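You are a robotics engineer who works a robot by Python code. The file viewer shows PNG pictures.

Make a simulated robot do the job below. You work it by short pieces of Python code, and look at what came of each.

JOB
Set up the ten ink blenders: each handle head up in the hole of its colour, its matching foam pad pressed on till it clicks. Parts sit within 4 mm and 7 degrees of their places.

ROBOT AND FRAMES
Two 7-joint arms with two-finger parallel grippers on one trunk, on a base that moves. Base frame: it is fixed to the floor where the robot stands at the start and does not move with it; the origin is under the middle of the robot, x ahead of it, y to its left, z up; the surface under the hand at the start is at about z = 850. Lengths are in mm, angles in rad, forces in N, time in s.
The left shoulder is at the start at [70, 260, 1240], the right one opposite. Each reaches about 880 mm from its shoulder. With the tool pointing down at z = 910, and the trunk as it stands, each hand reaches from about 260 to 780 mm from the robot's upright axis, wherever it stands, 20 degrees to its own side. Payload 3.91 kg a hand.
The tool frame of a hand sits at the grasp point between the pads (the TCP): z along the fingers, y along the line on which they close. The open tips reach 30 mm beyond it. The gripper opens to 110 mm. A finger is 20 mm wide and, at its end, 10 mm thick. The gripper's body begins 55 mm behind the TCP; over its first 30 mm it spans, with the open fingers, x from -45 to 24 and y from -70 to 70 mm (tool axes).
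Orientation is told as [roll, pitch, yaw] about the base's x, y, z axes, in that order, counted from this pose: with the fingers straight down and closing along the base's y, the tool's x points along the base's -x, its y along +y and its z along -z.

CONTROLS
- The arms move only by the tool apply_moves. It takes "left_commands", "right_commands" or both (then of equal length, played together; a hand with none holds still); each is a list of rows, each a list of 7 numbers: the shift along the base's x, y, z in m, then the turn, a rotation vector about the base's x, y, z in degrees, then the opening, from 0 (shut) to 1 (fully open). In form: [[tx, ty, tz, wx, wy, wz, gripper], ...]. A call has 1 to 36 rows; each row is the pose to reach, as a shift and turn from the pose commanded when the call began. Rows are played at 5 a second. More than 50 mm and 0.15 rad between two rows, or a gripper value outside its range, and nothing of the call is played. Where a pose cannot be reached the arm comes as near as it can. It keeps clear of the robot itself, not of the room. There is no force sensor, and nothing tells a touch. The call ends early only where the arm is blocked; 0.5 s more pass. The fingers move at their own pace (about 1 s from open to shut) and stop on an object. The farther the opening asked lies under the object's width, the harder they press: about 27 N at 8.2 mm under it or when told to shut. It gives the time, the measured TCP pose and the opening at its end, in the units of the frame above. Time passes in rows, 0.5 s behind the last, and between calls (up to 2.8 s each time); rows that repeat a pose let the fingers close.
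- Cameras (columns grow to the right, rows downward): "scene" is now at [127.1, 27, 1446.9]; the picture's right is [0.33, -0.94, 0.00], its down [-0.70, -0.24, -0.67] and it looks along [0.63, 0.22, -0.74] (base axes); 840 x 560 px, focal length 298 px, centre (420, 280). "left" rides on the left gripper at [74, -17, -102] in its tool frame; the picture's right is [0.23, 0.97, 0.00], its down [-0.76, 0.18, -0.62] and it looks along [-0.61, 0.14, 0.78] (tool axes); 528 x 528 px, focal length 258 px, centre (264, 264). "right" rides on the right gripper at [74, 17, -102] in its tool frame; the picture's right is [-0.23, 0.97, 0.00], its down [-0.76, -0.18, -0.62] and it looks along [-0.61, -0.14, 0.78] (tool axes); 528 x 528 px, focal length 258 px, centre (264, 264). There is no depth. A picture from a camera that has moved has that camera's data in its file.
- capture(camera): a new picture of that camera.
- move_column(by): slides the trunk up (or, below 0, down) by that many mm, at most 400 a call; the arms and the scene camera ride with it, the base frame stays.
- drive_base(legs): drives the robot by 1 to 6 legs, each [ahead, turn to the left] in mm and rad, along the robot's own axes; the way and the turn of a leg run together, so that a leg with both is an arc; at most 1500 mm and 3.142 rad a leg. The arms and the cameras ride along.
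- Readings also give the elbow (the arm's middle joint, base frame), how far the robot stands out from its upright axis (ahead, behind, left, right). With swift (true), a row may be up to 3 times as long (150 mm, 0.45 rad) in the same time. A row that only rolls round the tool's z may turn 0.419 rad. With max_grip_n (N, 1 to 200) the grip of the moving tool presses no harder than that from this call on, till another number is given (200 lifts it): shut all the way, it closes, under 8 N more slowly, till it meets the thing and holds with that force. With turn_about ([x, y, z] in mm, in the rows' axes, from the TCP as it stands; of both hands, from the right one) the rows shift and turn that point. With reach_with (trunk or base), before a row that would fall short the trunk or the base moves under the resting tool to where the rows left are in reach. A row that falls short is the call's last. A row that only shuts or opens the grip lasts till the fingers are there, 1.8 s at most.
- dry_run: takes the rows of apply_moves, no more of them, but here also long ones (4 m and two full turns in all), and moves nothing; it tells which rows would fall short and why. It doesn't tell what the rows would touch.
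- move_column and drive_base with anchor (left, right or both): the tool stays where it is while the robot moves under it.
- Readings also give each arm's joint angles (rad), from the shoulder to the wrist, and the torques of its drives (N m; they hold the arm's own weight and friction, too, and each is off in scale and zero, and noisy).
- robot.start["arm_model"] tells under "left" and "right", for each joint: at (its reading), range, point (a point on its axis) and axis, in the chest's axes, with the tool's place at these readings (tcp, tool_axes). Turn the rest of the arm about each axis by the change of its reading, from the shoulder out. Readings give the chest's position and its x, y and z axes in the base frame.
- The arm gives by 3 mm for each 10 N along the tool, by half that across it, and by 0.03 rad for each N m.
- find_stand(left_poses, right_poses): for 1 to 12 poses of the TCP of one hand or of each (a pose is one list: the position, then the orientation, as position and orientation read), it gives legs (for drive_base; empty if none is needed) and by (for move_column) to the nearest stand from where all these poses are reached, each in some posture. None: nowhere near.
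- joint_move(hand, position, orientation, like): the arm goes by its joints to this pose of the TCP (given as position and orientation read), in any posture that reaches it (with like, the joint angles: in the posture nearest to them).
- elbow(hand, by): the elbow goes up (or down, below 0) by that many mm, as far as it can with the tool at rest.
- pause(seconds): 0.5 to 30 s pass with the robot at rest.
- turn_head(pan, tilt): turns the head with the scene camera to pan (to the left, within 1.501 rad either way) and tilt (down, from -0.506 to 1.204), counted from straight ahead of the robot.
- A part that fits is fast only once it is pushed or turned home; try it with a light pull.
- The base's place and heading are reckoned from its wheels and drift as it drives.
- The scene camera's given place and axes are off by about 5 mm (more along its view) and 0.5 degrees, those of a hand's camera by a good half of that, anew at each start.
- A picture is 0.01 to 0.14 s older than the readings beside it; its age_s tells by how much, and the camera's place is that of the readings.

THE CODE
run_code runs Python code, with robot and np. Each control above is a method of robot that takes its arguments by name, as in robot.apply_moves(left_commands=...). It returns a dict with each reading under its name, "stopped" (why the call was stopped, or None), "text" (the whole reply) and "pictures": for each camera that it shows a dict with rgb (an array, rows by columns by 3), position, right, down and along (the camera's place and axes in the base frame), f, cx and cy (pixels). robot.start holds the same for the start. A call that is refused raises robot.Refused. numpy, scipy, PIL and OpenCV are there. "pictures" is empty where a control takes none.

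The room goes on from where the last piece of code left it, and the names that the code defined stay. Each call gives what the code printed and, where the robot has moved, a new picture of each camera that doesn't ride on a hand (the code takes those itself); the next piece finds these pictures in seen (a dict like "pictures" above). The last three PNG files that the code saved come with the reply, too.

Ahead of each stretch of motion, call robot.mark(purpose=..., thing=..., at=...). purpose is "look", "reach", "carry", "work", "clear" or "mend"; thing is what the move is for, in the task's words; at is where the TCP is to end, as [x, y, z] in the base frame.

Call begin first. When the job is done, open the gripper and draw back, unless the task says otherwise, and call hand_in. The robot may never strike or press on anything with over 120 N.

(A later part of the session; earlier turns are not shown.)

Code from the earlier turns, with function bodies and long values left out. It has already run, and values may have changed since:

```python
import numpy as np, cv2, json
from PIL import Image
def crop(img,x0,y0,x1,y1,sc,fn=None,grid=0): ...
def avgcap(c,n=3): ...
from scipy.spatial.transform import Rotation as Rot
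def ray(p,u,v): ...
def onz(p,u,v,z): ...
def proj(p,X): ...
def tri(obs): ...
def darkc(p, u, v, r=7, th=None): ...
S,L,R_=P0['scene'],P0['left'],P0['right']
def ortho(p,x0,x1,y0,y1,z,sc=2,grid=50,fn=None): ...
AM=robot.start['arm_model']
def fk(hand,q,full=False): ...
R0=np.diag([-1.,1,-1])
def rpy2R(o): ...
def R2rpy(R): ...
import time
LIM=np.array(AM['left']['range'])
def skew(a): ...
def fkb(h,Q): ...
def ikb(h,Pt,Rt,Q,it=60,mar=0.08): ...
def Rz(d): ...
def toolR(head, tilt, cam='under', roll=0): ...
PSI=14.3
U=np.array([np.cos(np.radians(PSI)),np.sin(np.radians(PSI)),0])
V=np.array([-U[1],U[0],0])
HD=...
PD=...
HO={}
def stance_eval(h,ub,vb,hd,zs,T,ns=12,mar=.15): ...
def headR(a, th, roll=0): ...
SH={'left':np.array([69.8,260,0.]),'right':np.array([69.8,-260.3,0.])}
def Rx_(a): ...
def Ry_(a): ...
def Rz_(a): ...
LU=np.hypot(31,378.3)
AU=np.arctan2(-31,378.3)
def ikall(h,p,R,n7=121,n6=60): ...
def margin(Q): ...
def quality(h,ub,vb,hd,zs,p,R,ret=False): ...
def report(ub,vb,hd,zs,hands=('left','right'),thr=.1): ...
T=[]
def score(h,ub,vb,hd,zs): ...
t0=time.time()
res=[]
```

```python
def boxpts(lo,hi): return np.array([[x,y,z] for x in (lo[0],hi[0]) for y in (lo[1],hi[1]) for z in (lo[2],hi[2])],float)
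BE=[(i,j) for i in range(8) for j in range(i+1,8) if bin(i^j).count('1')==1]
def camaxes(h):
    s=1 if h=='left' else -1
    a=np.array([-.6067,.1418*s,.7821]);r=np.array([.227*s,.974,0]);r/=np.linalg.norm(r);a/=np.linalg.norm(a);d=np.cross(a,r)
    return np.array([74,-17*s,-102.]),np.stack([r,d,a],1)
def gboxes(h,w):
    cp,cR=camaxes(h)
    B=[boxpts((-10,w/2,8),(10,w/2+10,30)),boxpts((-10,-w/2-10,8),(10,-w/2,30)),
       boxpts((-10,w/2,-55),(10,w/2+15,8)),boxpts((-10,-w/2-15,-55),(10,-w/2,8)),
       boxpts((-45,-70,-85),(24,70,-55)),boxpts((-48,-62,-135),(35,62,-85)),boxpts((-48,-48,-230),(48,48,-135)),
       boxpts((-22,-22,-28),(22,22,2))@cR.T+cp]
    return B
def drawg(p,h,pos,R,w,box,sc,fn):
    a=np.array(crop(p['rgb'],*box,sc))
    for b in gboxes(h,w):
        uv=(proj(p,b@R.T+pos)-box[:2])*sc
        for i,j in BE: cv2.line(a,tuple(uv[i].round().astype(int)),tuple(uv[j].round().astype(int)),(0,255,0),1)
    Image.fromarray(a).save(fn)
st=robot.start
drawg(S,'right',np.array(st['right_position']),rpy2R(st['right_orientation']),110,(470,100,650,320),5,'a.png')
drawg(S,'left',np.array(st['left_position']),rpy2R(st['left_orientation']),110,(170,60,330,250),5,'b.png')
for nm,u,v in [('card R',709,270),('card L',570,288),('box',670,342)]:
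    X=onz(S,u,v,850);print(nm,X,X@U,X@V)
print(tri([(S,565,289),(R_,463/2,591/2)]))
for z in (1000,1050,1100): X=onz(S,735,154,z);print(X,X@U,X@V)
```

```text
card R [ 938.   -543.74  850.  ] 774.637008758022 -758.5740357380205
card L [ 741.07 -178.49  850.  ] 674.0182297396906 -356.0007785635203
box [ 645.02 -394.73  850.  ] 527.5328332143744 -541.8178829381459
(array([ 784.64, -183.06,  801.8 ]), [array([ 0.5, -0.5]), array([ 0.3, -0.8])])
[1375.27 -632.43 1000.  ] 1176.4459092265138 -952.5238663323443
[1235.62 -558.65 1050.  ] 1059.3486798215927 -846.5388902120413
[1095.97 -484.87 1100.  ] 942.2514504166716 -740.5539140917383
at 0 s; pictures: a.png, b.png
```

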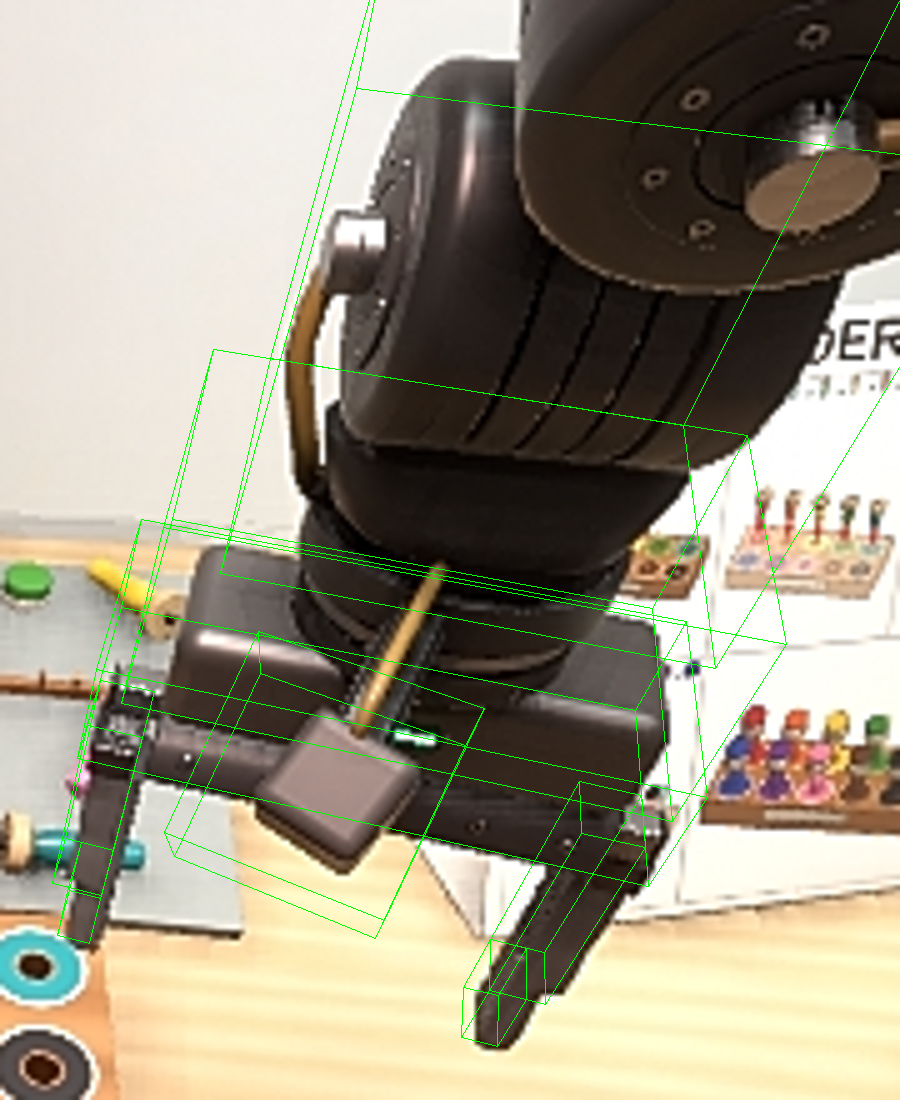

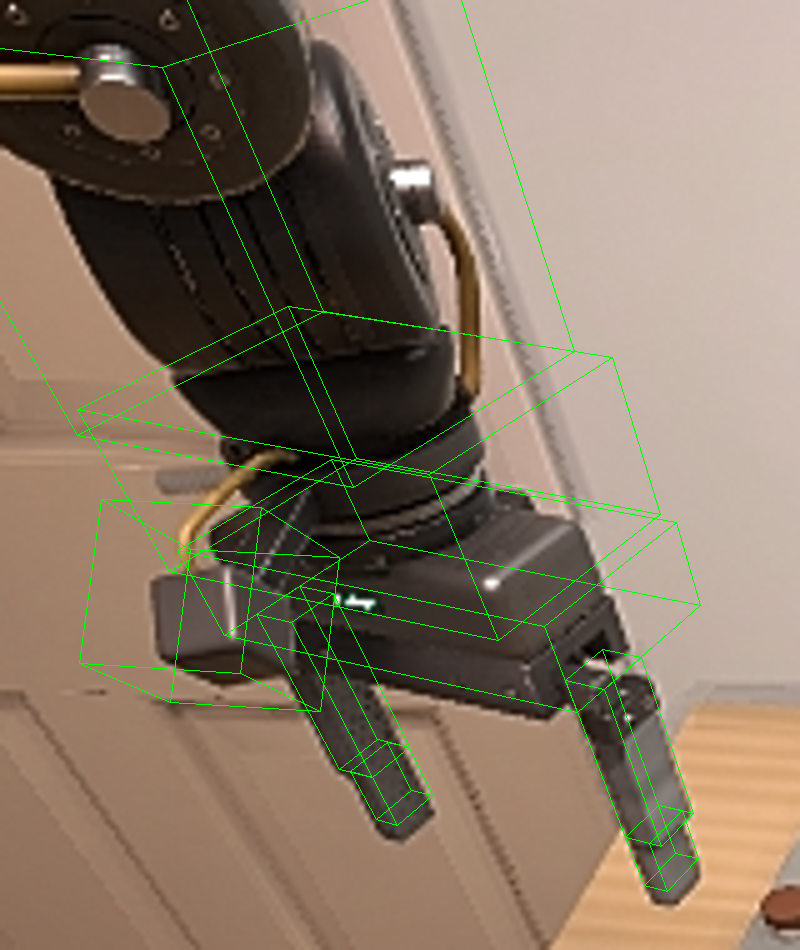

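```python
T=[]
for k,(x,y,a) in HD.items():
    for th in ((45,35) if k not in('green','pink') else (30,25)):
        R=headR(a,th,0);T.append((f'H{k}',th,np.array([x,y,870])-24*R[:,2],R))
for k,(x,y,a) in {'blue':(860,374,19),'black':(842,435,20)}.items():
    for tl in (10,30):
        R=toolR(a,tl);T.append((f'S{k}',tl,np.array([x,y,862])-24*R[:,2],R))
for k in ['green','purple','orange','brown','teal','blue']:
  for tl in (30,):
   for yw in (-90,-45,0,45,90):
    R=toolR(PSI+yw,tl);T.append((f'P{k}',(tl,yw),np.array([*PD[k],862])-24*R[:,2],R))
for k in ['red','yellow','teal','blue','pink','black']:
    x,y=HO[k]
    for yw in (-135,-90,-60,0,60,90,135):
        R=toolR(PSI+yw,42);T.append((f'I{k}',yw,np.array([x,y,935])-24*R[:,2],R))
    for yw in (-135,-90,-45,0,45,90,135,180):
        R=toolR(PSI+yw,30);T.append((f'C{k}',yw,np.array([x,y,945])-24*R[:,2],R))
def q2(h,ub,vb,hd,zs,p,R):
    m=quality(h,ub,vb,hd,zs,p,R)
    return min(m,quality(h,ub,vb,hd,zs,p+[0,0,50],R)) if m>0 else 0
def score(h,ub,vb,hd,zs):
    d={}
    for n,v,p,R in T: d[n]=max(d.get(n,0),q2(h,ub,vb,hd,zs,p,R))
    return d
t0=time.time();res=[]
for hd in (35,42,50,58,66):
    for vb in (0,50,100,150):
      for ub in (100,128):
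       for zs in (1380,1425):
        d=score('right',ub,vb,hd,zs);res.append((ub,vb,hd,zs,d))
print(time.time()-t0)
for r in sorted(res,key=lambda r:-sum(min(v,.3) for v in r[4].values()))[:10]:
    print(r[:4],round(sum(min(v,.3) for v in r[4].values()),2),{k:round(float(v),2) for k,v in r[4].items() if v<.3})
r=sorted(res,key=lambda r:-sum(min(v,.3) for v in r[4].values()))[0]
report(*r[:4],hands=('right',))
```

```text
61.73493528366089
(100, 50, 66, 1380) 8.06 {'Hgreen': 0.13, 'Iblue': 0.3, 'Cblue': 0.26, 'Cpink': 0.17}
(128, 0, 66, 1425) 8.06 {'Hgreen': 0.23, 'Iteal': 0.27, 'Cpink': 0.28, 'Cblack': 0.08}
(100, 100, 58, 1380) 8.06 {'Hgreen': 0.09, 'Cpink': 0.17}
(128, 50, 58, 1425) 8.05 {'Hgreen': 0.19, 'Hbrown': 0.28, 'Iteal': 0.29, 'Ipink': 0.21, 'Cpink': 0.23, 'Iblack': 0.25}
(100, 50, 58, 1380) 8.02 {'Hgreen': 0.09, 'Cblue': 0.28, 'Cpink': 0.18, 'Cblack': 0.28}
(100, 100, 50, 1380) 7.98 {'Hgreen': 0.18, 'Hpink': 0.29, 'Hbrown': 0.28, 'Cblue': 0.26, 'Ipink': 0.28, 'Cpink': 0.1}
(100, 100, 66, 1380) 7.98 {'Hgreen': 0.19, 'Hpink': 0.2, 'Cblue': 0.15, 'Cpink': 0.25}
(128, 100, 58, 1425) 7.98 {'Hgreen': 0.26, 'Iteal': 0.3, 'Ipink': 0.17, 'Cpink': 0.21, 'Iblack': 0.14}
(128, 100, 42, 1380) 7.93 {'Hgreen': 0.11, 'Hteal': 0.28, 'Hbrown': 0.14, 'Cpink': 0.22, 'Cblack': 0.29}
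(128, 150, 50, 1425) 7.91 {'Hgreen': 0.22, 'Hpink': 0.0, 'Cyellow': 0.29, 'Cblue': 0.26, 'Cpink': 0.25}
--- 100 50 66 1380
Hred | R 45:.5 35:.8
Horange | R 45:.8 35:.8
Hyellow | R 45:.5 35:.6
Hgreen | R 30:.2 25:.3
Hteal | R 45:.4 35:.5
Hpurple | R 45:.8 35:.8
Hpink | R 30:.2 25:.5
Hbrown | R 45:.3 35:.4
Sblue | R 10:.6 30:.9
Sblack | R 10:.7 30:.9
Pgreen | R (30,-90):.6 (30,-45):.8 (30,0):.9 (30,45):.9
Ppurple | R (30,-90):.4 (30,-45):.8 (30,0):.9 (30,45):1.0
Porange | R (30,-90):.2 (30,-45):.2 (30,0):.5 (30,45):.8 (30,90):1.0
Pbrown | R (30,-45):.4 (30,0):.6 (30,45):.9 (30,90):1.0
Pteal | R (30,-90):.4 (30,-45):.3 (30,0):.4 (30,45):.5 (30,90):.4
Pblue | R (30,-90):.4 (30,-45):.3 (30,0):.6 (30,45):.6 (30,90):.7
Ired | R -135:.3 -90:.2 90:.2 135:.3
Cred | R -135:.4 -90:.2 135:.3 180:.5
Iyellow | R -135:.3 -90:.2 90:.2 135:.6
Cyellow | R -135:.3 -90:.1 90:.3 135:.5 180:.5
Iteal | R -135:.4 -90:.2 0:.1 60:.1 135:.6
Cteal | R -135:.4 135:.6 180:.6
Iblue | R -135:.2 135:.4
Cblue | R -135:.4 180:.2
Ipink | R -135:.4 -90:.1 135:.4
Cpink | R -135:.2 135:.3 180:.1
Iblack | R -135:.3 90:.2 135:.6
Cblack | R 135:.4 180:.4
at 0 s; pictures: none, as the robot has not moved
```

```python
def allsol(h,stn,p,R):
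    ub,vb,hd,zs=stn;B=U*ub+V*vb+[0,0,zs];Rb=Rz(PSI+hd)
    Q=ikall(h,Rb.T@(p-B),Rb.T@R)
    if not len(Q): return Q,np.zeros(0),np.zeros((0,7,3))
    pts=fkb(h,Q)[2];return Q,margin(Q),pts
stn=(120,60,58,1400)
for n,v,p,R in T:
    Q,m,pts=allsol('right',stn,p,R)
    if len(Q) and m.max()>.17 and not(n[0]=='P' and abs(v[1])==45):
        i=m.argmax();s=''
        far=(np.abs(Q-Q[i]).max(1)>2.0)
        if far.any() and m[far].max()>.15: j=np.where(far)[0][m[far].argmax()];s=f'alt {Q[j]} {m[j]:.2f}'
        print(n,v,Q[i],f'{m[i]:.2f}','E',pts[i,3].round(),s)
```

```text
.04  1.46  0.49  0.74  0.13 -2.45] 0.44
Hpink 30 [ 0.25  1.23 -1.85  0.45  0.42  1.28  2.55] 0.41 E [ 100. -607. -153.] alt [ 0.27  0.87  1.3   0.33  0.55 -1.75  0.25] 0.25
Hpink 25 [ 0.31  1.23 -2.18  0.44  0.87  1.07  2.15] 0.39 E [  99. -608. -150.] alt [ 0.4   1.21 -1.5   0.41 -0.9   1.08 -2.6 ] 0.38
Hbrown 45 [ 1.17 -0.15  2.34  1.69  0.04 -0.11 -2.15] 0.22 E [ 410. -227. -166.] alt [-0.15  0.72 -0.23  1.69 -0.03 -1.79  1.  ] 0.22
Hbrown 35 [ 1.19 -0.1   2.25  1.73  0.3  -0.25 -2.05] 0.30 E [ 415. -247. -158.] alt [-0.22  0.58  0.07  1.74 -0.03 -1.72  1.25] 0.29
Sblue 10 [ 0.43  0.53  0.46  0.91 -0.76 -1.31 -1.05] 0.70 E [ 227. -465. -279.] alt [ 1.04  0.95 -1.63  0.86 -0.88 -0.06 -2.45] 0.55
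Sblue 30 [ 0.16  0.65  0.07  1.26 -0.51 -1.06 -1.35] 0.95 E [ 148. -491. -291.] alt [ 1.18  0.08  2.09  1.27  0.48 -0.43  1.85] 0.47
Sblack 10 [ 0.55  0.51  0.28  0.79 -0.65 -1.26 -1.05] 0.74 E [ 266. -452. -262.] alt [ 1.11  0.77 -1.72  0.66 -0.9   0.02 -2.45] 0.55
Sblack 30 [ 0.33  0.65 -0.16  1.15 -0.5  -1.05 -1.45] 0.96 E [ 198. -486. -277.] alt [ 0.58  0.04  0.8   1.11  0.69 -0.87  0.6 ] 0.44
Pgreen (30, -90) [ 0.38  0.69  0.35  0.61  0.36 -1.43 -1.55] 0.57 E [ 202. -510. -254.] 
Pgreen (30, 0) [-0.08  0.48  1.03  1.23 -0.57 -0.99 -0.6 ] 0.89 E [  60. -460. -323.] alt [ 0.71  0.37  1.78  1.22  0.61 -0.95  1.55] 0.77
Ppurple (30, -90) [ 0.58  0.7   0.14  0.42 -0.02 -1.41 -2.  ] 0.38 E [ 251. -509. -222.] 
Ppurple (30, 0) [-0.05  0.55  0.73  1.23 -0.52 -0.99 -0.85] 0.95 E [  77. -477. -312.] alt [ 0.87  0.3   1.83  1.21  0.64 -0.77  1.65] 0.71
Porange (30, -90) [ 0.83  0.07 -0.35  0.39  0.73 -1.7  -1.95] 0.31 E [ 368. -278. -234.] 
Porange (30, 0) [ 0.43  0.47 -0.51  1.41 -0.9  -1.46 -2.3 ] 0.54 E [ 238. -418. -302.] alt [ 0.33  0.25 -0.56  1.37  1.1  -1.41 -0.4 ] 0.36
Porange (30, 90) [ 0.83  0.96 -1.47  1.47 -0.47 -0.21 -1.25] 1.00 E [ 251. -553. -160.] alt [ 0.42 -0.07  1.02  1.35 -1.13 -1.42  0.4 ] 0.33
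Pbrown (30, 0) [ 0.52  0.53 -0.56  1.24 -0.73 -1.3  -2.1 ] 0.71 E [ 259. -438. -277.] alt [ 0.41  0.08 -0.09  1.18  0.97 -1.15 -0.1 ] 0.48
Pbrown (30, 90) [ 0.94  0.92 -1.56  1.2  -0.47  0.02 -1.2 ] 0.99 E [ 274. -543. -150.] alt [ 0.49  0.12  0.91  1.09 -0.95 -1.31  0.5 ] 0.51
Pteal (30, -90) [ 1.25 -0.09  2.24  1.65  0.64  0.09  0.5 ] 0.32 E [ 424. -253. -137.] alt [ 1.28  0.86 -2.31  1.59 -1.14 -0.1   1.35] 0.26
Pteal (30, 0) [-0.27  1.11 -0.54  2.02 -0.55 -1.22 -2.5 ] 0.49 E [  47. -592. -183.] alt [-0.41  0.1   0.32  2.02  0.48 -1.24 -0.3 ] 0.49
Pteal (30, 90) [-0.09  1.45 -1.11  1.78  0.07 -0.04 -1.  ] 0.74 E [  77. -633.  -72.] 
Pblue (30, -90) [ 1.32 -0.13  2.28  1.38  0.65  0.39  0.3 ] 0.27 E [ 431. -234. -113.] alt [ 1.31  0.59 -2.31  1.26 -1.19  0.13  1.4 ] 0.26
Pblue (30, 0) [-0.09  0.64 -0.15  1.86 -0.89 -1.44 -2.2 ] 0.57 E [  73. -481. -309.] alt [ 1.17  0.85 -2.16  1.84 -1.01 -0.95  2.65] 0.35
Pblue (30, 90) [-0.16  1.12 -0.41  1.71 -0.58 -0.22 -0.9 ] 0.80 E [  70. -596. -177.] alt [ 0.42 -0.19  1.31  1.73  0.24 -1.8   2.05] 0.21
Ired -135 [ 1.4  -0.09  2.23  1.54  1.16  0.54 -0.4 ] 0.31 E [ 440. -251.  -83.] alt [ 1.4   0.74 -2.23  1.53 -1.21  0.52  0.65] 0.26
Ired 60 [-0.67  0.36  0.36  2.29 -0.64 -0.78 -0.75] 0.22 E [-124. -402. -294.] 
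Ired 90 [-0.59  0.57  0.47  2.14 -1.06 -0.37 -0.7 ] 0.37 E [ -81. -475. -274.] 
Ired 135 [-0.21  1.25 -0.36  1.87 -0.8   0.21 -0.4 ] 0.64 E [  72. -617. -131.] 
Cred -135 [ 1.43  0.89 -2.14  1.78 -1.17  0.24  0.5 ] 0.30 E [ 324. -537.  -53.] alt [ 1.49 -0.15  2.25  1.8   1.01  0.29 -0.2 ] 0.25
Cred -90 [ 1.47  0.65 -2.25  1.9  -1.3   0.02  0.9 ] 0.17 E [ 383. -469.  -51.] 
Cred 0 [-0.22  0.71 -0.44  2.34 -0.08 -1.83 -1.75] 0.17 E [  32. -497. -295.] 
Cred 90 [-0.54  0.96  0.15  2.25 -0.94 -0.54 -1.1 ] 0.27 E [ -14. -572. -200.] 
Cred 135 [ 0.18  1.37 -0.8   2.03 -0.77 -0.02 -0.6 ] 0.48 E [ 108. -627.  -92.] 
Cred 180 [ 1.32  1.18 -2.    1.85 -0.92  0.26 -0.05] 0.55 E [ 233. -599.  -56.] alt [ 1.49  0.11  2.28  1.81  1.24  0.17 -0.7 ] 0.23
Iyellow -135 [ 1.32  0.    2.17  1.77  1.06  0.37 -0.05] 0.40 E [ 432. -286. -110.] alt [ 1.35  1.02 -2.23  1.75 -1.2   0.33  0.7 ] 0.26
Iyellow 60 [-0.02  1.38 -1.8   2.24  1.16 -0.45 -0.8 ] 0.27 E [  61. -626. -101.] 
Iyellow 90 [-0.9   0.52  0.72  2.08 -1.03 -0.1  -0.5 ] 0.25 E [-165. -467. -216.] 
Iyellow 135 [-0.83  1.09  0.36  1.83 -1.06  0.29 -0.1 ] 0.32 E [ -34. -600. -134.] 
Cyellow -135 [ 1.31 -0.05  2.05  1.98  1.16  0.09  0.1 ] 0.31 E [ 432. -267. -112.] alt [ 1.4   1.17 -2.18  1.98 -1.17  0.09  0.6 ] 0.30
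Cyellow 135 [-0.5   1.69 -0.68  2.06 -0.18  0.12 -0.45] 0.45 E [ 103. -638.   11.] 
Cyellow 180 [ 1.32  1.43 -2.13  1.95 -0.89  0.22  0.15] 0.44 E [ 141. -632.  -35.] alt [ 1.45  0.35  2.28  1.93  1.15  0.16 -0.35] 0.28
Iteal -135 [1.25 0.21 2.2  1.87 0.93 0.25 0.25] 0.37 E [ 411. -362. -133.] alt [ 1.38  1.25 -2.4   1.85 -1.14  0.2   0.85] 0.16
Iteal -90 [ 1.12 -0.21  2.14  2.14  0.66 -0.19  0.65] 0.19 E [ 400. -206. -180.] 
Iteal 60 [-0.88  0.08  1.15  2.05 -1.19 -0.14 -0.5 ] 0.27 E [-212. -319. -247.] 
Iteal 135 [-0.25  1.66 -1.34  1.76  0.23  0.61 -0.3 ] 0.75 E [  78. -640.    4.] alt [ 2.37  1.45  2.23  1.75  0.35  0.6  -0.35] 0.34
Cteal -135 [1.36 0.29 2.25 2.05 0.85 0.01 0.45] 0.32 E [ 413. -392.  -94.] alt [ 0.5   1.47 -1.29  2.03 -1.29 -0.07  0.85] 0.17
Cteal -90 [ 1.3   0.04  2.32  2.26  0.6  -0.42  0.95] 0.25 E [ 427. -297. -122.] alt [ 1.31  1.22 -2.33  2.25 -1.3  -0.44  1.05] 0.16
Cteal 90 [-0.56  1.68 -1.39  2.07  0.8  -0.02 -0.8 ] 0.44 E [  80. -640.    7.] alt [ 2.59  1.46  1.75  2.07  0.8  -0.02 -0.8 ] 0.38
Cteal 135 [-0.47  1.78 -1.17  1.96  0.22  0.3  -0.3 ] 0.56 E [ 103. -637.   38.] alt [ 2.26  1.31  2.24  1.95  0.41  0.29 -0.35] 0.33
Cteal 180 [ 0.28  1.65 -1.31  1.93 -0.75  0.26  0.4 ] 0.58 E [  77. -640.    4.] alt [ 1.34  0.6   2.26  1.9   1.15  0.17 -0.1 ] 0.31
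Iblue -135 [ 1.42  0.71 -2.28  1.74 -1.05  0.45  0.4 ] 0.28 E [ 365. -490.  -66.] alt [ 1.42 -0.22  2.28  1.74  1.09  0.43 -0.35] 0.18
Iblue 90 [-0.59  1.22 -0.56  2.28  0.15 -0.47 -0.7 ] 0.23 E [  11. -611. -134.] 
Iblue 135 [-0.34  1.19 -0.28  2.05 -0.78  0.04 -0.45] 0.47 E [  49. -609. -150.] 
Cblue -135 [ 1.34  0.86 -2.03  1.95 -1.18  0.13  0.3 ] 0.28 E [ 327. -530.  -74.] 
Cblue -90 [ 1.51  0.49 -2.37  2.04 -1.15  0.02  0.65] 0.20 E [ 411. -420.  -44.] 
Cblue 135 [-0.22  1.14 -0.24  2.19 -1.06 -0.22 -0.65] 0.32 E [  63. -601. -168.] 
Cblue 180 [ 1.23  1.16 -1.94  2.03 -0.88  0.1  -0.2 ] 0.48 E [ 233. -596.  -70.] alt [ 1.5   0.03  2.36  2.02  1.17  0.05 -0.6 ] 0.21
Ipink -135 [ 1.33 -0.1   2.25  1.96  0.99  0.26  0.  ] 0.30 E [ 433. -245. -109.] alt [ 1.24  1.02 -2.11  1.95 -1.2   0.21  0.5 ] 0.27
Ipink 90 [ 0.38  1.45 -2.23  2.21  0.9  -0.16 -0.6 ] 0.30 E [  79. -633.  -74.] alt [-0.99  0.4   0.67  2.21 -0.97 -0.17 -0.45] 0.16
Ipink 135 [-0.92  0.99  0.38  2.02 -1.03  0.15 -0.15] 0.23 E [ -71. -582. -144.] 
Cpink -135 [ 1.18  1.15 -1.95  2.15 -1.22 -0.04  0.4 ] 0.24 E [ 232. -594.  -80.] alt [ 1.29 -0.16  2.11  2.16  1.14 -0.03  0.15] 0.24
Cpink 135 [ 1.16  1.64 -2.3   2.22 -0.29 -0.08 -0.4 ] 0.27 E [  60. -640.  -18.] alt [-0.99  1.09  0.38  2.21 -0.96 -0.1  -0.35] 0.16
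Cpink 180 [ 0.21  1.42 -0.93  2.13 -1.03  0.03  0.05] 0.38 E [ 105. -631.  -77.] 
Iblack -135 [1.21 0.12 2.25 2.05 0.91 0.1  0.3 ] 0.31 E [ 413. -329. -148.] 
Iblack 60 [ 2.07  1.9   2.16  2.14  1.2  -0.11 -0.7 ] 0.26 E [ -50. -610.  -85.] alt [-0.88 -0.11  1.25  2.13 -1.3  -0.13 -0.4 ] 0.17
Iblack 90 [-0.21  1.46 -1.94  2.    1.13  0.12 -0.65] 0.34 E [  44. -634.  -65.] 
Iblack 135 [ 0.07  1.65 -1.74  1.92  0.24  0.45 -0.2 ] 0.59 E [  65. -640.   -1.] alt [ 2.17  1.46  2.31  1.91  0.41  0.44 -0.25] 0.26
Cblack -135 [ 1.16  1.42 -2.13  2.22 -1.1  -0.18  0.65] 0.29 E [ 138. -631.  -48.] alt [ 1.2   0.15  2.18  2.22  1.06 -0.18  0.5 ] 0.29
Cblack 135 [-0.54  1.74 -1.21  2.11  0.3   0.13 -0.2 ] 0.41 E [  97. -638.   25.] alt [ 2.6   1.4   1.93  2.11  0.3   0.13 -0.2 ] 0.36
Cblack 180 [-0.54  1.71 -0.74  2.12 -0.47  0.1   0.3 ] 0.40 E [ 106. -638.   16.] alt [1.24 0.53 2.27 2.09 1.22 0.02 0.05] 0.25
at 0 s; pictures: none, as the robot has not moved
```

```python
def w2c(stn,p,R):
    ub,vb,hd,zs=stn;B=U*ub+V*vb+[0,0,zs];Rb=Rz(PSI+hd);return Rb.T@(p-B),Rb.T@R
def rows_from(poses,p0,Rc,g=1.0):
    out=[]
    for i,ps in enumerate(poses):
        gg=ps[2] if len(ps)>2 else g
        out.append([*((ps[0]-p0)/1000),*np.degrees(Rot.from_matrix(ps[1]@Rc.T).as_rotvec()),float(gg)])
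    return [[float(x) for x in r] for r in out]
def jpath(qa,qb,n):
    Q=qa+(qb-qa)*np.linspace(0,1,n+1)[1:,None];p,R,_,_=fkb('right',Q);return list(zip(p,R))
C0=np.array(st['chest position']);q0=np.array(st['right_joint angles'])
def dry_chest(poses):
    rows=rows_from([(p+C0,R) for p,R in poses],np.array(st['right_position']),rpy2R(st['right_orientation']))
    return robot.dry_run(right_commands=rows)['text']
def pickq(stn,p,R,near,wm=3):
    Q,m,pts=allsol('right',stn,p,R)
    if not len(Q): return None
    c=np.linalg.norm(Q-near,axis=1)+wm*np.maximum(0,.4-m)*3
    return Q[c.argmin()]
def hpose(k,th,dz=0):
    x,y,a=HD[k];R=headR(a,th);return np.array([x,y,870+dz])-23*R[:,2],R
def ipose(k,yw,tl,dz=0):
    R=toolR(PSI+yw,tl);return np.array([*HO[k],930+dz])-23*R[:,2],R
stn=(120,60,58,1400)
for k,th in [('red',45),('orange',45),('yellow',35),('green',25),('teal',45),('purple',45),('pink',30),('brown',40)]:
    Q,m,_=allsol('right',stn,*hpose(k,th,30))
    print(k)
    # clusters
    done=np.zeros(len(Q),bool)
    while (~done).any():
        i=np.where(~done)[0][m[~done].argmax()]
        if m[i]<.12:break
        print('    pick',Q[i],round(m[i],2));done|=np.abs(Q-Q[i]).max(1)<1.3
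    for yw in (-135,45,90,115,135,160,180):
        Q,m,_=allsol('right',stn,*ipose(k,yw,83-th,30))
        if len(Q) and m.max()>.2:print('    ins',yw,Q[m.argmax()],round(m.max(),2))
qa=pickq(stn,*hpose('red',45,30),q0);qb=pickq(stn,*ipose('red',135,38,30),qa)
print(qa,qb)
print(dry_chest(jpath(q0,qa,12)))
print(dry_chest(jpath(q0,qa,12)+jpath(qa,qb,12)))
```

```text
red
    pick [ 0.4   1.26 -1.33  0.8   0.01  0.91  2.15] 0.77
    pick [ 0.68  0.73  1.53  0.42  0.94 -1.61 -0.15] 0.38
    pick [ 0.47  0.7   1.82  0.45 -0.92 -1.63 -1.8 ] 0.37
    ins -135 [ 1.5   0.8  -2.27  1.68 -1.16  0.45  0.55] 0.29
    ins 90 [-0.76  1.1   0.11  2.25 -0.49 -0.41 -0.95] 0.26
    ins 115 [-0.58  1.1   0.15  2.1  -0.86 -0.09 -0.7 ] 0.41
    ins 135 [-0.23  1.3  -0.29  1.98 -0.85  0.13 -0.5 ] 0.53
    ins 160 [ 1.11  1.32 -1.79  1.85 -0.79  0.37 -0.25] 0.66
    ins 180 [ 1.39  1.16 -2.1   1.76 -0.89  0.47  0.  ] 0.46
orange
    pick [-0.12  0.66 -0.11  1.76 -0.18 -0.86  2.2 ] 0.76
    pick [ 0.8   1.13 -1.74  1.76  0.14 -0.85  1.35] 0.75
    pick [ 1.26 -0.17  2.32  1.76  0.22 -1.12 -0.8 ] 0.23
    pick [ 0.21 -0.23  0.97  1.75 -0.38 -1.04 -2.8 ] 0.17
    ins -135 [ 1.45 -0.07  2.21  1.82  1.03  0.4  -0.1 ] 0.33
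    ins 90 [-0.87  0.75  0.53  2.24 -0.89 -0.3  -0.8 ] 0.27
    ins 115 [-0.77  0.93  0.48  2.09 -1.06 -0.03 -0.55] 0.38
    ins 135 [-0.66  1.18  0.23  1.98 -1.02  0.16 -0.35] 0.44
    ins 160 [ 1.04  1.44 -1.79  1.89 -0.77  0.38 -0.15] 0.62
    ins 180 [ 1.34  1.29 -2.07  1.83 -0.94  0.43  0.1 ] 0.49
yellow
    pick [-0.2   1.49 -1.45  1.1   0.65  0.11  1.05] 0.81
    pick [ 0.51  0.68  1.92  1.02  0.92 -1.45 -0.65] 0.55
    pick [-0.63  0.83  0.91  1.02 -0.93 -0.08  2.5 ] 0.5
    pick [ 0.35  0.56  2.08  1.11 -0.61 -1.52 -2.05] 0.49
    pick [2.63 1.66 2.07 1.11 0.6  0.14 1.1 ] 0.34
    pick [ 2.48  2.3  -2.28  1.04 -0.88 -0.04  2.45] 0.27
    ins -135 [ 1.38  0.03  2.22  1.75  1.01  0.54 -0.05] 0.35
    ins 115 [-0.49  1.65 -1.03  1.96  0.44  0.37 -0.65] 0.55
    ins 135 [-0.25  1.64 -0.98  1.87 -0.04  0.56 -0.4 ] 0.64
    ins 160 [ 0.83  1.5  -1.71  1.75 -0.74  0.65  0.05] 0.72
    ins 180 [ 1.1   1.35 -1.89  1.68 -1.06  0.63  0.35] 0.4
green
    pick [ 0.81  0.51  0.24  0.34  1.03 -1.81  0.95] 0.2
    pick [ 0.78  0.67  0.62  0.23 -1.06 -1.71 -0.9 ] 0.2
    ins -135 [ 1.26  0.11  2.17  1.65  1.08  0.66 -0.05] 0.39
    ins 90 [-0.72  1.47 -1.18  1.86  1.1   0.36 -0.85] 0.36
    ins 135 [-0.36  1.6  -1.1   1.67  0.23  0.9  -0.4 ] 0.79
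    ins 160 [ 0.54  1.49 -1.55  1.55 -0.81  0.93  0.3 ] 0.65
    ins 180 [ 1.15  1.32 -2.15  1.5  -1.08  0.88  0.6 ] 0.38
teal
    pick [ 1.15  0.01  2.18  1.73  0.56  0.14 -2.55] 0.38
    ins -135 [1.29 0.2  2.13 1.99 0.98 0.17 0.35] 0.44
    ins 90 [-0.5   1.65 -1.53  2.01  0.97  0.13 -0.8 ] 0.5
    ins 115 [-0.06  1.73 -1.71  1.92  0.53  0.39 -0.55] 0.59
    ins 135 [-0.28  1.76 -1.34  1.88  0.23  0.51 -0.3 ] 0.63
    ins 160 [ 0.68  1.71 -1.78  1.84 -0.6   0.52  0.2 ] 0.67
    ins 180 [-0.13  1.64 -0.89  1.84 -0.84  0.45  0.45] 0.63
purple
    pick [ 0.64  0.4  -0.58  0.83  0.45 -1.21  2.  ] 0.79
    pick [ 0.93  0.55 -1.16  0.75 -0.7  -1.09  0.65] 0.71
    pick [ 0.93 -0.08  1.1   0.7   0.8  -0.01 -2.65] 0.32
    pick [ 1.28 -0.04  2.44  0.88 -0.14  0.29 -1.5 ] 0.12
    ins -135 [ 1.48  0.9  -2.32  2.   -1.05  0.27  0.35] 0.25
    ins 135 [-0.83  1.3   0.09  2.18 -0.69  0.03 -0.45] 0.32
    ins 160 [-0.14  1.34 -0.46  2.07 -0.99  0.17 -0.2 ] 0.44
    ins 180 [ 1.29  1.3  -2.08  2.03 -0.84  0.27 -0.05] 0.48
pink
    pick [ 0.35  1.31 -2.05  0.57  0.67  1.21  2.35] 0.51
    pick [ 0.48  1.23 -1.71  0.4  -0.84  1.28 -2.65] 0.35
    pick [ 0.32  0.91  1.16  0.29  0.89 -1.82  0.55] 0.18
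    pick [ 0.12  0.9   1.75  0.34 -0.87 -1.86 -1.  ] 0.15
    ins -135 [ 1.29 -0.12  2.17  1.85  1.12  0.49 -0.1 ] 0.28
    ins 115 [-0.95  0.64  0.66  2.02 -1.13  0.25 -0.2 ] 0.2
    ins 135 [-0.49  1.6  -0.88  1.98  0.08  0.51 -0.35] 0.54
    ins 160 [-0.33  1.44 -0.52  1.87 -0.81  0.57  0.05] 0.64
    ins 180 [ 0.84  1.36 -1.68  1.82 -1.    0.58  0.25] 0.46
brown
    pick [ 1.25 -0.13  2.29  1.8   0.19 -0.22 -2.05] 0.27
    pick [-0.21  0.67 -0.05  1.8   0.03 -1.82  1.2 ] 0.19
    pick [ 0.42 -0.18  0.92  1.7   1.31 -0.57 -2.6 ] 0.15
    pick [ 1.27  0.92 -2.28  1.7  -1.34 -0.58 -1.3 ] 0.12
    ins -135 [ 1.3  -0.02  2.2   2.08  0.97  0.2   0.2 ] 0.37
    ins 115 [-0.15  1.65 -1.61  2.1   0.54  0.24 -0.45] 0.41
    ins 135 [ 0.37  1.69 -1.8   2.05  0.04  0.37 -0.25] 0.46
    ins 160 [ 0.79  1.64 -1.88  2.01 -0.55  0.41  0.05] 0.51
    ins 180 [-0.45  1.45 -0.34  1.97 -1.08  0.34  0.3 ] 0.39
[ 0.47  0.7   1.82  0.45 -0.92 -1.63 -1.8 ] [-0.23  1.3  -0.29  1.98 -0.85  0.13 -0.5 ]
right hand would fall short: row 7 (row 7: the arm is stretched; short by 141.0 mm and 4.8 rad; another posture of the arm reaches the last pose; with reach_with the robot looks for a place from which the rows are in reach)
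right hand would fall short: row 7 (row 7: the arm is stretched; short by 141.0 mm and 4.8 rad; another posture of the arm reaches the last pose; with reach_with the robot looks for a place from which the rows are in reach)
at 0 s; pictures: scene
```

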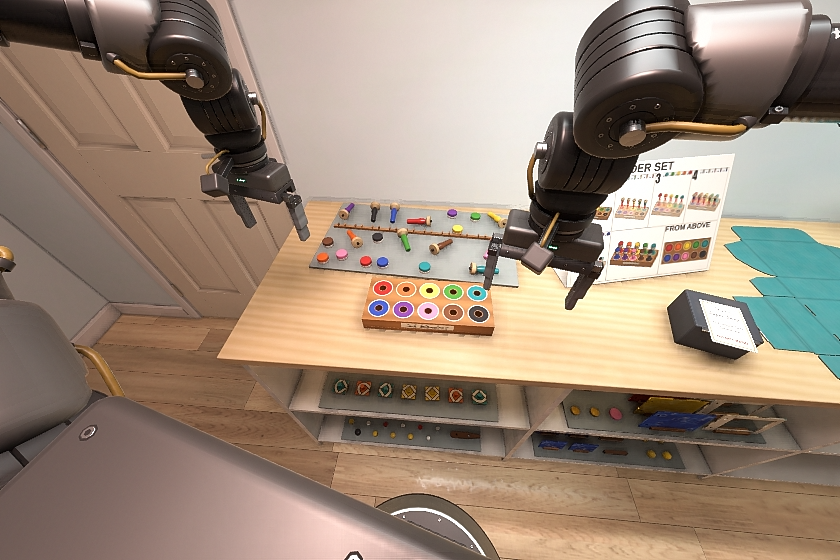

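```python
def famq(h,stn,p,R,lo=-2.6,hi=0.7):
    Q,m,pts=allsol(h,stn,p,R)
    if not len(Q): return 0,None
    m=m*((Q[:,2]>lo)&(Q[:,2]<hi))
    return m.max(),Q[m.argmax()]
for stn in [(125,0,66,1420),(125,50,58,1420),(125,50,70,1420),(125,100,58,1420),(125,100,70,1420),(125,100,82,1420),(125,50,58,1350),(125,50,70,1350)]:
    s=''
    for k,ths in [('teal',(45,35,25)),('brown',(45,35,25)),('green',(30,25,20)),('pink',(35,30,25)),('yellow',(35,)),('purple',(45,))]:
        s+=f' {k}:'+'/'.join(f'{famq("right",stn,*hpose(k,th,20))[0]:.2f}' for th in ths)
    print(stn,s)
print()
for stn in [(125,0,-66,1420),(125,-50,-58,1420),(125,50,-58,1420),(125,0,-45,1420),(125,0,-45,1350),(125,100,-45,1400),(125,100,-30,1350),(125,0,-30,1350),(125,0,-15,1300),(0,0,-14.3,1240)]:
    s=''
    for k,ths in [('teal',(45,)),('brown',(45,)),('green',(30,25,20)),('pink',(30,20)),('yellow',(45,35)),('purple',(45,)),('red',(45,35,25)),('orange',(45,35))]:
        s+=f' {k}:'+'/'.join(f'{famq("left",stn,*hpose(k,th,20))[0]:.2f}' for th in ths)
    print(stn,s)
```

```text
(125, 0, 66, 1420)  teal:0.18/0.27/0.42 brown:0.17/0.27/0.37 green:0.25/0.28/0.41 pink:0.43/0.60/0.50 yellow:0.71 purple:0.63
(125, 50, 58, 1420)  teal:0.16/0.27/0.35 brown:0.20/0.27/0.40 green:0.26/0.27/0.36 pink:0.20/0.50/0.44 yellow:0.87 purple:0.66
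(125, 50, 70, 1420)  teal:0.25/0.35/0.63 brown:0.26/0.34/0.51 green:0.22/0.41/0.50 pink:0.00/0.30/0.53 yellow:0.49 purple:0.84
(125, 100, 58, 1420)  teal:0.20/0.29/0.43 brown:0.27/0.34/0.47 green:0.23/0.26/0.39 pink:0.00/0.15/0.48 yellow:0.76 purple:0.85
(125, 100, 70, 1420)  teal:0.36/0.53/0.72 brown:0.35/0.42/0.66 green:0.24/0.46/0.53 pink:0.00/0.00/0.20 yellow:0.37 purple:0.81
(125, 100, 82, 1420)  teal:0.64/0.79/0.20 brown:0.46/0.71/0.43 green:0.59/0.70/0.70 pink:0.00/0.00/0.00 yellow:0.00 purple:0.81
(125, 50, 58, 1350)  teal:0.11/0.04/0.20 brown:0.03/0.16/0.25 green:0.00/0.18/0.30 pink:0.54/0.42/0.39 yellow:0.69 purple:0.72
(125, 50, 70, 1350)  teal:0.02/0.12/0.51 brown:0.10/0.15/0.18 green:0.21/0.32/0.37 pink:0.39/0.50/0.42 yellow:0.34 purple:0.62

(125, 0, -66, 1420)  teal:0.82 brown:0.63 green:0.40/0.50/0.47 pink:0.00/0.34 yellow:0.66/0.68 purple:0.62 red:0.38/0.45/0.41 orange:0.78/0.76
(125, -50, -58, 1420)  teal:0.83 brown:0.75 green:0.30/0.49/0.50 pink:0.00/0.35 yellow:0.68/0.70 purple:0.70 red:0.38/0.46/0.45 orange:0.80/0.79
(125, 50, -58, 1420)  teal:0.85 brown:0.75 green:0.33/0.45/0.40 pink:0.00/0.00 yellow:0.00/0.00 purple:0.87 red:0.00/0.40/0.47 orange:0.59/0.63
(125, 0, -45, 1420)  teal:0.85 brown:0.80 green:0.27/0.29/0.45 pink:0.00/0.00 yellow:0.00/0.00 purple:1.13 red:0.00/0.00/0.45 orange:0.63/0.66
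(125, 0, -45, 1350)  teal:0.74 brown:0.62 green:0.09/0.32/0.35 pink:0.00/0.00 yellow:0.28/0.45 purple:0.95 red:0.00/0.31/0.38 orange:0.44/0.42
(125, 100, -45, 1400)  teal:0.92 brown:0.80 green:0.26/0.28/0.35 pink:0.00/0.00 yellow:0.00/0.00 purple:1.11 red:0.00/0.00/0.00 orange:0.36/0.40
(125, 100, -30, 1350)  teal:0.95 brown:0.86 green:0.00/0.21/0.31 pink:0.00/0.00 yellow:0.00/0.00 purple:1.10 red:0.00/0.00/0.00 orange:0.25/0.27
(125, 0, -30, 1350)  teal:0.90 brown:0.77 green:0.00/0.25/0.28 pink:0.00/0.00 yellow:0.00/0.00 purple:1.19 red:0.00/0.00/0.00 orange:0.39/0.38
(125, 0, -15, 1300)  teal:0.88 brown:0.86 green:0.00/0.00/0.00 pink:0.00/0.00 yellow:0.00/0.00 purple:1.07 red:0.00/0.00/0.00 orange:0.31/0.29
(0, 0, -14.3, 1240)  teal:0.68 brown:0.93 green:0.00/0.00/0.00 pink:0.00/0.00 yellow:0.00/0.00 purple:0.31 red:0.00/0.00/0.00 orange:0.54/0.50
at 0 s; pictures: none, as the robot has not moved
```

```python
def boxsamp(lo,hi,step):
    ax=[np.linspace(l,h,max(2,int(np.ceil((h-l)/step))+1)) for l,h in zip(lo,hi)]
    G=np.stack(np.meshgrid(*ax,indexing='ij'),-1).reshape(-1,3)
    return G[((G==np.array(lo))|(G==np.array(hi))).any(1)]
def cylsamp(r,z0,z1,step):
    a=np.linspace(0,2*np.pi,int(2*np.pi*r/step),endpoint=False);z=np.linspace(z0,z1,int(abs(z1-z0)/step)+2)
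    return np.array([[r*np.cos(x),r*np.sin(x),y] for x in a for y in z])
FTIP=boxsamp((-10,0,8),(10,10,30),4);FUP=boxsamp((-10,0,-55),(10,16,8),5)
BODY={}
for h in AM:
    cp,cR=camaxes(h)
    BODY[h]=np.concatenate([boxsamp((-45,-70,-85),(24,70,-55),8),boxsamp((-45,-62,-112),(30,62,-85),10),cylsamp(45,-112,-230,14),
        boxsamp((-16,-16,-28),(16,16,3),7)@cR.T+cp,boxsamp((30,-25,-140),(75,25,-112),10)])
def gpts(h,w):
    F=np.concatenate([FTIP,FUP])+[0,w/2,0]
    return np.concatenate([F,F*[1,-1,1]]),BODY[h]
def d_cyl(X,c,r,z0,z1):
    dr=np.hypot(X[:,0]-c[0],X[:,1]-c[1])-r;dz=np.maximum(X[:,2]-z1,z0-X[:,2])
    return np.hypot(np.maximum(dr,0),np.maximum(dz,0))+np.minimum(np.maximum(dr,dz),0)
def clear_stand(h,p,R,w,tops):
    X=np.concatenate(gpts(h,w))@R.T+p;X=X[X[:,2]<990]
    if not len(X): return 40
    d=X[:,2].min()-888
    for k,zt in tops.items(): d=min(d,d_cyl(X,HO[k],16.5,850,zt).min())
    return d
BACK=['teal','green','yellow','orange','red'];FRONT=['pink','brown','black','purple','blue']
def best_place(h,stn,k,tl,tops,zc=929,yaws=None):
    sg=1 if h=='right' else -1;out=[]
    for yw in yaws or (60,90,115,135,160,180,205,230):
        R=toolR(PSI+sg*yw,tl);p=np.array([*HO[k],zc])-23*R[:,2]
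        c=clear_stand(h,p,R,42,{a:b for a,b in tops.items() if a!=k})
        if c<5:continue
        m=min(famq(h,stn,p,R)[0],famq(h,stn,p+[0,0,45],R)[0]);out.append((round(float(m),2),sg*yw,round(float(c))))
    return max(out) if out else (0,0,0)
def fullscore(h,stn):
    o={};tops={}
    for row in (BACK,FRONT):
        for k in row:
            if k in HD:
                b=(0,)
                for th in ((45,35) if k not in('green','pink') else (35,30,25)):
                    m=famq(h,stn,*hpose(k,th,15))[0]
                    if m>b[0]:
                        pl=best_place(h,stn,k,83-th,tops);b=max(b,(min(round(float(m),2),pl[0]),th,pl[1]))
            else: b=best_place(h,stn,k,40,tops)
            o['H'+k]=b;tops[k]=938
        for k in row:
            o['C'+k]=best_place(h,stn,k,28,tops,942,(135,160,180,205));tops[k]=951
    return o
t0=time.time()
for h,stn in [('right',(125,30,66,1420)),('right',(125,0,70,1420)),('right',(110,40,66,1425)),('right',(125,60,62,1420)),('left',(125,-60,-66,1420)),('left',(125,-100,-70,1420)),('left',(125,-100,-58,1400)),('left',(125,-60,-75,1400))]:
    o=fullscore(h,stn);print(h,stn,{k:v for k,v in o.items() if v[0]<.4})
print(time.time()-t0)
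```

```text
right (125, 30, 66, 1420) {'Hteal': (0.3, 35, 160), 'Hgreen': (0.29, 25, 180), 'Corange': (0.38, 205, 9), 'Cred': (0.38, 180, 7), 'Hbrown': (0.23, 35, 180), 'Hblack': (0.22, 180, 7), 'Cpink': (0.21, 180, 11), 'Cbrown': (0.26, 160, 9), 'Cblack': (0.31, 160, 9), 'Cpurple': (0.31, 205, 9), 'Cblue': (0.35, 180, 7)}
right (125, 0, 70, 1420) {'Hteal': (0.35, 35, 180), 'Hgreen': (0.29, 25, 180), 'Hbrown': (0.32, 35, 180), 'Hblack': (0.08, 180, 7), 'Cpink': (0.17, 160, 9), 'Cbrown': (0.07, 180, 7), 'Cblack': (0.29, 160, 9), 'Cpurple': (0.29, 180, 7), 'Cblue': (0.37, 180, 7)}
right (110, 40, 66, 1425) {'Hteal': (0.37, 35, 160), 'Hgreen': (0.3, 25, 180), 'Hpink': (0.04, 25, 60), 'Hbrown': (0.27, 45, 180), 'Hblack': (0.15, 90, 9), 'Cpink': (0.3, 180, 11), 'Cbrown': (0.31, 180, 7), 'Cblack': (0.37, 160, 9), 'Cpurple': (0.34, 180, 7), 'Cblue': (0.38, 205, 9)}
right (125, 60, 62, 1420) {'Hteal': (0.27, 35, 160), 'Hgreen': (0.3, 25, 180), 'Hpink': (0.39, 30, 180), 'Hbrown': (0.32, 35, 180), 'Cpink': (0.13, 205, 9), 'Cbrown': (0.27, 160, 9), 'Cblack': (0.34, 135, 11), 'Cpurple': (0.29, 180, 7), 'Cblue': (0.39, 205, 9)}
left (125, -60, -66, 1420) {'Hpink': (0.24, 35, -180), 'Hblue': (0.06, -180, 7), 'Cpink': (0.25, -160, 9), 'Cbrown': (0.0, -135, 8), 'Cblack': (0.32, -205, 9), 'Cpurple': (0.31, -160, 9), 'Cblue': (0.39, -160, 9)}
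left (125, -100, -70, 1420) {'Hgreen': (0.38, 25, -135), 'Hpink': (0.22, 35, -180), 'Hpurple': (0,), 'Hblue': (0.39, -160, 9), 'Cpink': (0.3, -160, 9), 'Cbrown': (0.19, -180, 7), 'Cblack': (0.25, -205, 9), 'Cpurple': (0.38, -160, 9), 'Cblue': (0.28, -180, 7)}
left (125, -100, -58, 1400) {'Cteal': (0.35, -160, 9), 'Cgreen': (0.39, -160, 9), 'Hpink': (0.21, 30, -180), 'Cpink': (0.15, -180, 11), 'Cbrown': (0.16, -135, 8), 'Cblack': (0.26, -180, 7), 'Cpurple': (0.29, -160, 9), 'Cblue': (0.39, -135, 12)}
left (125, -60, -75, 1400) {'Cteal': (0.39, -180, 11), 'Cgreen': (0.38, -180, 7), 'Hpink': (0.18, 35, -180), 'Hbrown': (0.3, 45, -180), 'Hpurple': (0.37, 45, -160), 'Cpink': (0.23, -160, 9), 'Cbrown': (0.01, -135, 8), 'Cblack': (0.0, -135, 8), 'Cpurple': (0.31, -160, 9), 'Cblue': (0.36, -180, 7)}
10.461460828781128
at 0 s; pictures: none, as the robot has not moved
```

```python
stn=(122,50,64,1420)
def pq(p,R,near,wm=9,stn_=None):
    Q,m,pts=allsol('right',stn_ or stn,p,R)
    if not len(Q): return None
    c=np.linalg.norm(Q-near,axis=1)+wm*np.maximum(0,.4-m)+5*(Q[:,2]>.8)
    return Q[c.argmin()]
qn=np.array([1.0,1.1,-1.8,1.5,-.5,0,0.])
seq=[]
for k,th,yw in [('teal',35,175),('green',25,180),('yellow',35,165),('orange',45,170),('red',45,170),('pink',30,180),('brown',35,180),('purple',45,180)]:
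    qa=pq(*hpose(k,th,10),qn);qb=pq(*ipose(k,yw,83-th,45),qn)
    seq.append((k,qa,qb));print(k,qa,margin(qa[None]),qb,margin(qb[None]))
qa,qb=seq[0][1:]
pre=jpath(q0,qa,6)+jpath(qa,qb,6)
print('teal',dry_chest(pre))
for k,a,b in seq[1:]:
    print(k,dry_chest(pre+jpath(qb,a,8)+jpath(a,b,8)))
```

```text
teal [ 0.89  1.24 -1.97  1.65 -1.17 -0.29 -1.65] [0.3] [ 0.07  1.62 -1.3   1.69 -0.67  0.73  0.45] [0.8]
green [ 0.58  0.67  0.79  0.37 -0.87 -1.7  -0.7 ] [0.3] [ 0.83  1.43 -1.87  1.52 -1.03  0.86  0.6 ] [0.43]
yellow [-0.02  1.29 -2.11  0.8   0.96 -0.1   0.65] [0.45] [ 0.57  1.56 -1.57  1.76 -0.66  0.66  0.1 ] [0.75]
orange [ 0.92  1.11 -2.12  1.67  0.35 -0.85  1.2 ] [0.45] [ 0.6   1.49 -1.36  1.88 -0.85  0.38  0.  ] [0.62]
red [ 0.16  1.1  -1.33  0.45  0.52  1.03  1.75] [0.41] [ 0.97  1.38 -1.66  1.84 -0.87  0.39 -0.1 ] [0.6]
pink [-0.11  1.19 -1.44  0.39  0.34  1.31  2.65] [0.35] [ 0.47  1.45 -1.39  1.85 -0.9   0.58  0.25] [0.56]
brown [ 1.09  1.07 -2.14  1.65 -1.16 -0.62 -1.15] [0.3] [-0.88  1.34  0.1   1.9  -1.15  0.4   0.4 ] [0.27]
purple [ 1.07  0.5  -1.92  0.53 -0.87 -0.55  0.  ] [0.5] [ 0.36  1.41 -1.07  2.05 -0.98  0.22  0.  ] [0.47]
teal right hand would fall short: row 8 (row 8: joint 3, 7 at its end (1 is at the shoulder); short by 21.0 mm and 4.014 rad; another posture of the arm reaches the last pose; with reach_with the robot looks for a place from which the rows are in reach)
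green right hand would fall short: row 8 (row 8: joint 3, 7 at its end (1 is at the shoulder); short by 21.0 mm and 4.014 rad; another posture of the arm reaches the last pose; with reach_with the robot looks for a place from which the rows are in reach)
yellow right hand would fall short: row 8 (row 8: joint 3, 7 at its end (1 is at the shoulder); short by 21.0 mm and 4.014 rad; another posture of the arm reaches the last pose; with reach_with the robot looks for a place from which the rows are in reach)
orange right hand would fall short: row 8 (row 8: joint 3, 7 at its end (1 is at the shoulder); short by 21.0 mm and 4.014 rad; another posture of the arm reaches the last pose; with reach_with the robot looks for a place from which the rows are in reach)
red right hand would fall short: row 8 (row 8: joint 3, 7 at its end (1 is at the shoulder); short by 21.0 mm and 4.014 rad; another posture of the arm reaches the last pose; with reach_with the robot looks for a place from which the rows are in reach)
pink right hand would fall short: row 8 (row 8: joint 3, 7 at its end (1 is at the shoulder); short by 21.0 mm and 4.014 rad; another posture of the arm reaches the last pose; with reach_with the robot looks for a place from which the rows are in reach)
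brown right hand would fall short: row 8 (row 8: joint 3, 7 at its end (1 is at the shoulder); short by 21.0 mm and 4.014 rad; another posture of the arm reaches the last pose; with reach_with the robot looks for a place from which the rows are in reach)
purple right hand would fall short: row 8 (row 8: joint 3, 7 at its end (1 is at the shoulder); short by 21.0 mm and 4.014 rad; another posture of the arm reaches the last pose; with reach_with the robot looks for a place from which the rows are in reach)
at 0 s; pictures: scene
```

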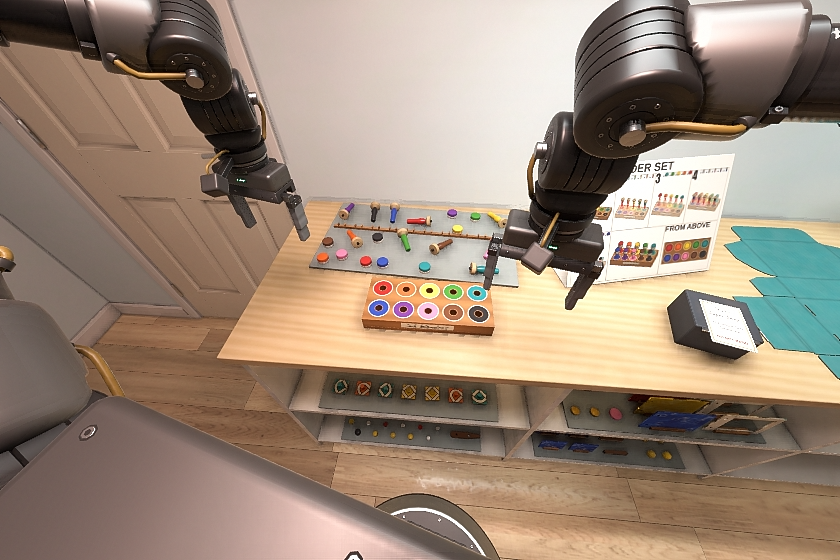

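```python
def rows_from(poses,p0,Rc,g=1.0):
    out=[];prev=np.zeros(3)
    for i,ps in enumerate(poses):
        gg=ps[2] if len(ps)>2 else g
        w=Rot.from_matrix(ps[1]@Rc.T).as_rotvec();n=np.linalg.norm(w)
        if n>1e-6:
            c=[w*(1+2*np.pi*k/n) for k in (-1,0)];w=min(c,key=lambda x:np.linalg.norm(x-prev))
        prev=w
        out.append([*((ps[0]-p0)/1000),*np.degrees(w),float(gg)])
    return [[float(x) for x in r] for r in out]
print(np.array(rows_from([(p+C0,R) for p,R in pre],np.array(st['right_position']),rpy2R(st['right_orientation']))))
print('teal',dry_chest(pre))
for k,a,b in seq[1:]:
    print(k,dry_chest(pre+jpath(qb,a,10)+jpath(a,b,10)))
```

```text
[[   0.04   -0.06   -0.07    3.89    4.85  -24.76    1.  ]
 [   0.05   -0.14   -0.17    3.04    9.52  -50.49    1.  ]
 [   0.01   -0.24   -0.26   -2.66   12.53  -76.26    1.  ]
 [  -0.06   -0.34   -0.35  -13.12   12.21 -101.      1.  ]
 [  -0.18   -0.45   -0.4   -27.91    6.72 -123.33    1.  ]
 [  -0.32   -0.56   -0.41  -45.99   -5.85 -141.31    1.  ]
 [  -0.35   -0.53   -0.41  -51.63    0.2  -167.85    1.  ]
 [  -0.38   -0.51   -0.41  -61.8     6.61 -192.04    1.  ]
 [  -0.39   -0.5    -0.39  -77.94   13.44 -212.46    1.  ]
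 [  -0.39   -0.49   -0.37 -102.46   20.51 -226.53    1.  ]
 [  -0.38   -0.49   -0.35 -138.58   26.76 -229.32    1.  ]
 [  -0.37   -0.49   -0.32 -188.03   28.79 -212.18    1.  ]]
teal every row is in reach
green every row is in reach
yellow every row is in reach
orange every row is in reach
red every row is in reach
pink every row is in reach
brown every row is in reach
purple every row is in reach
at 0 s; pictures: scene
```

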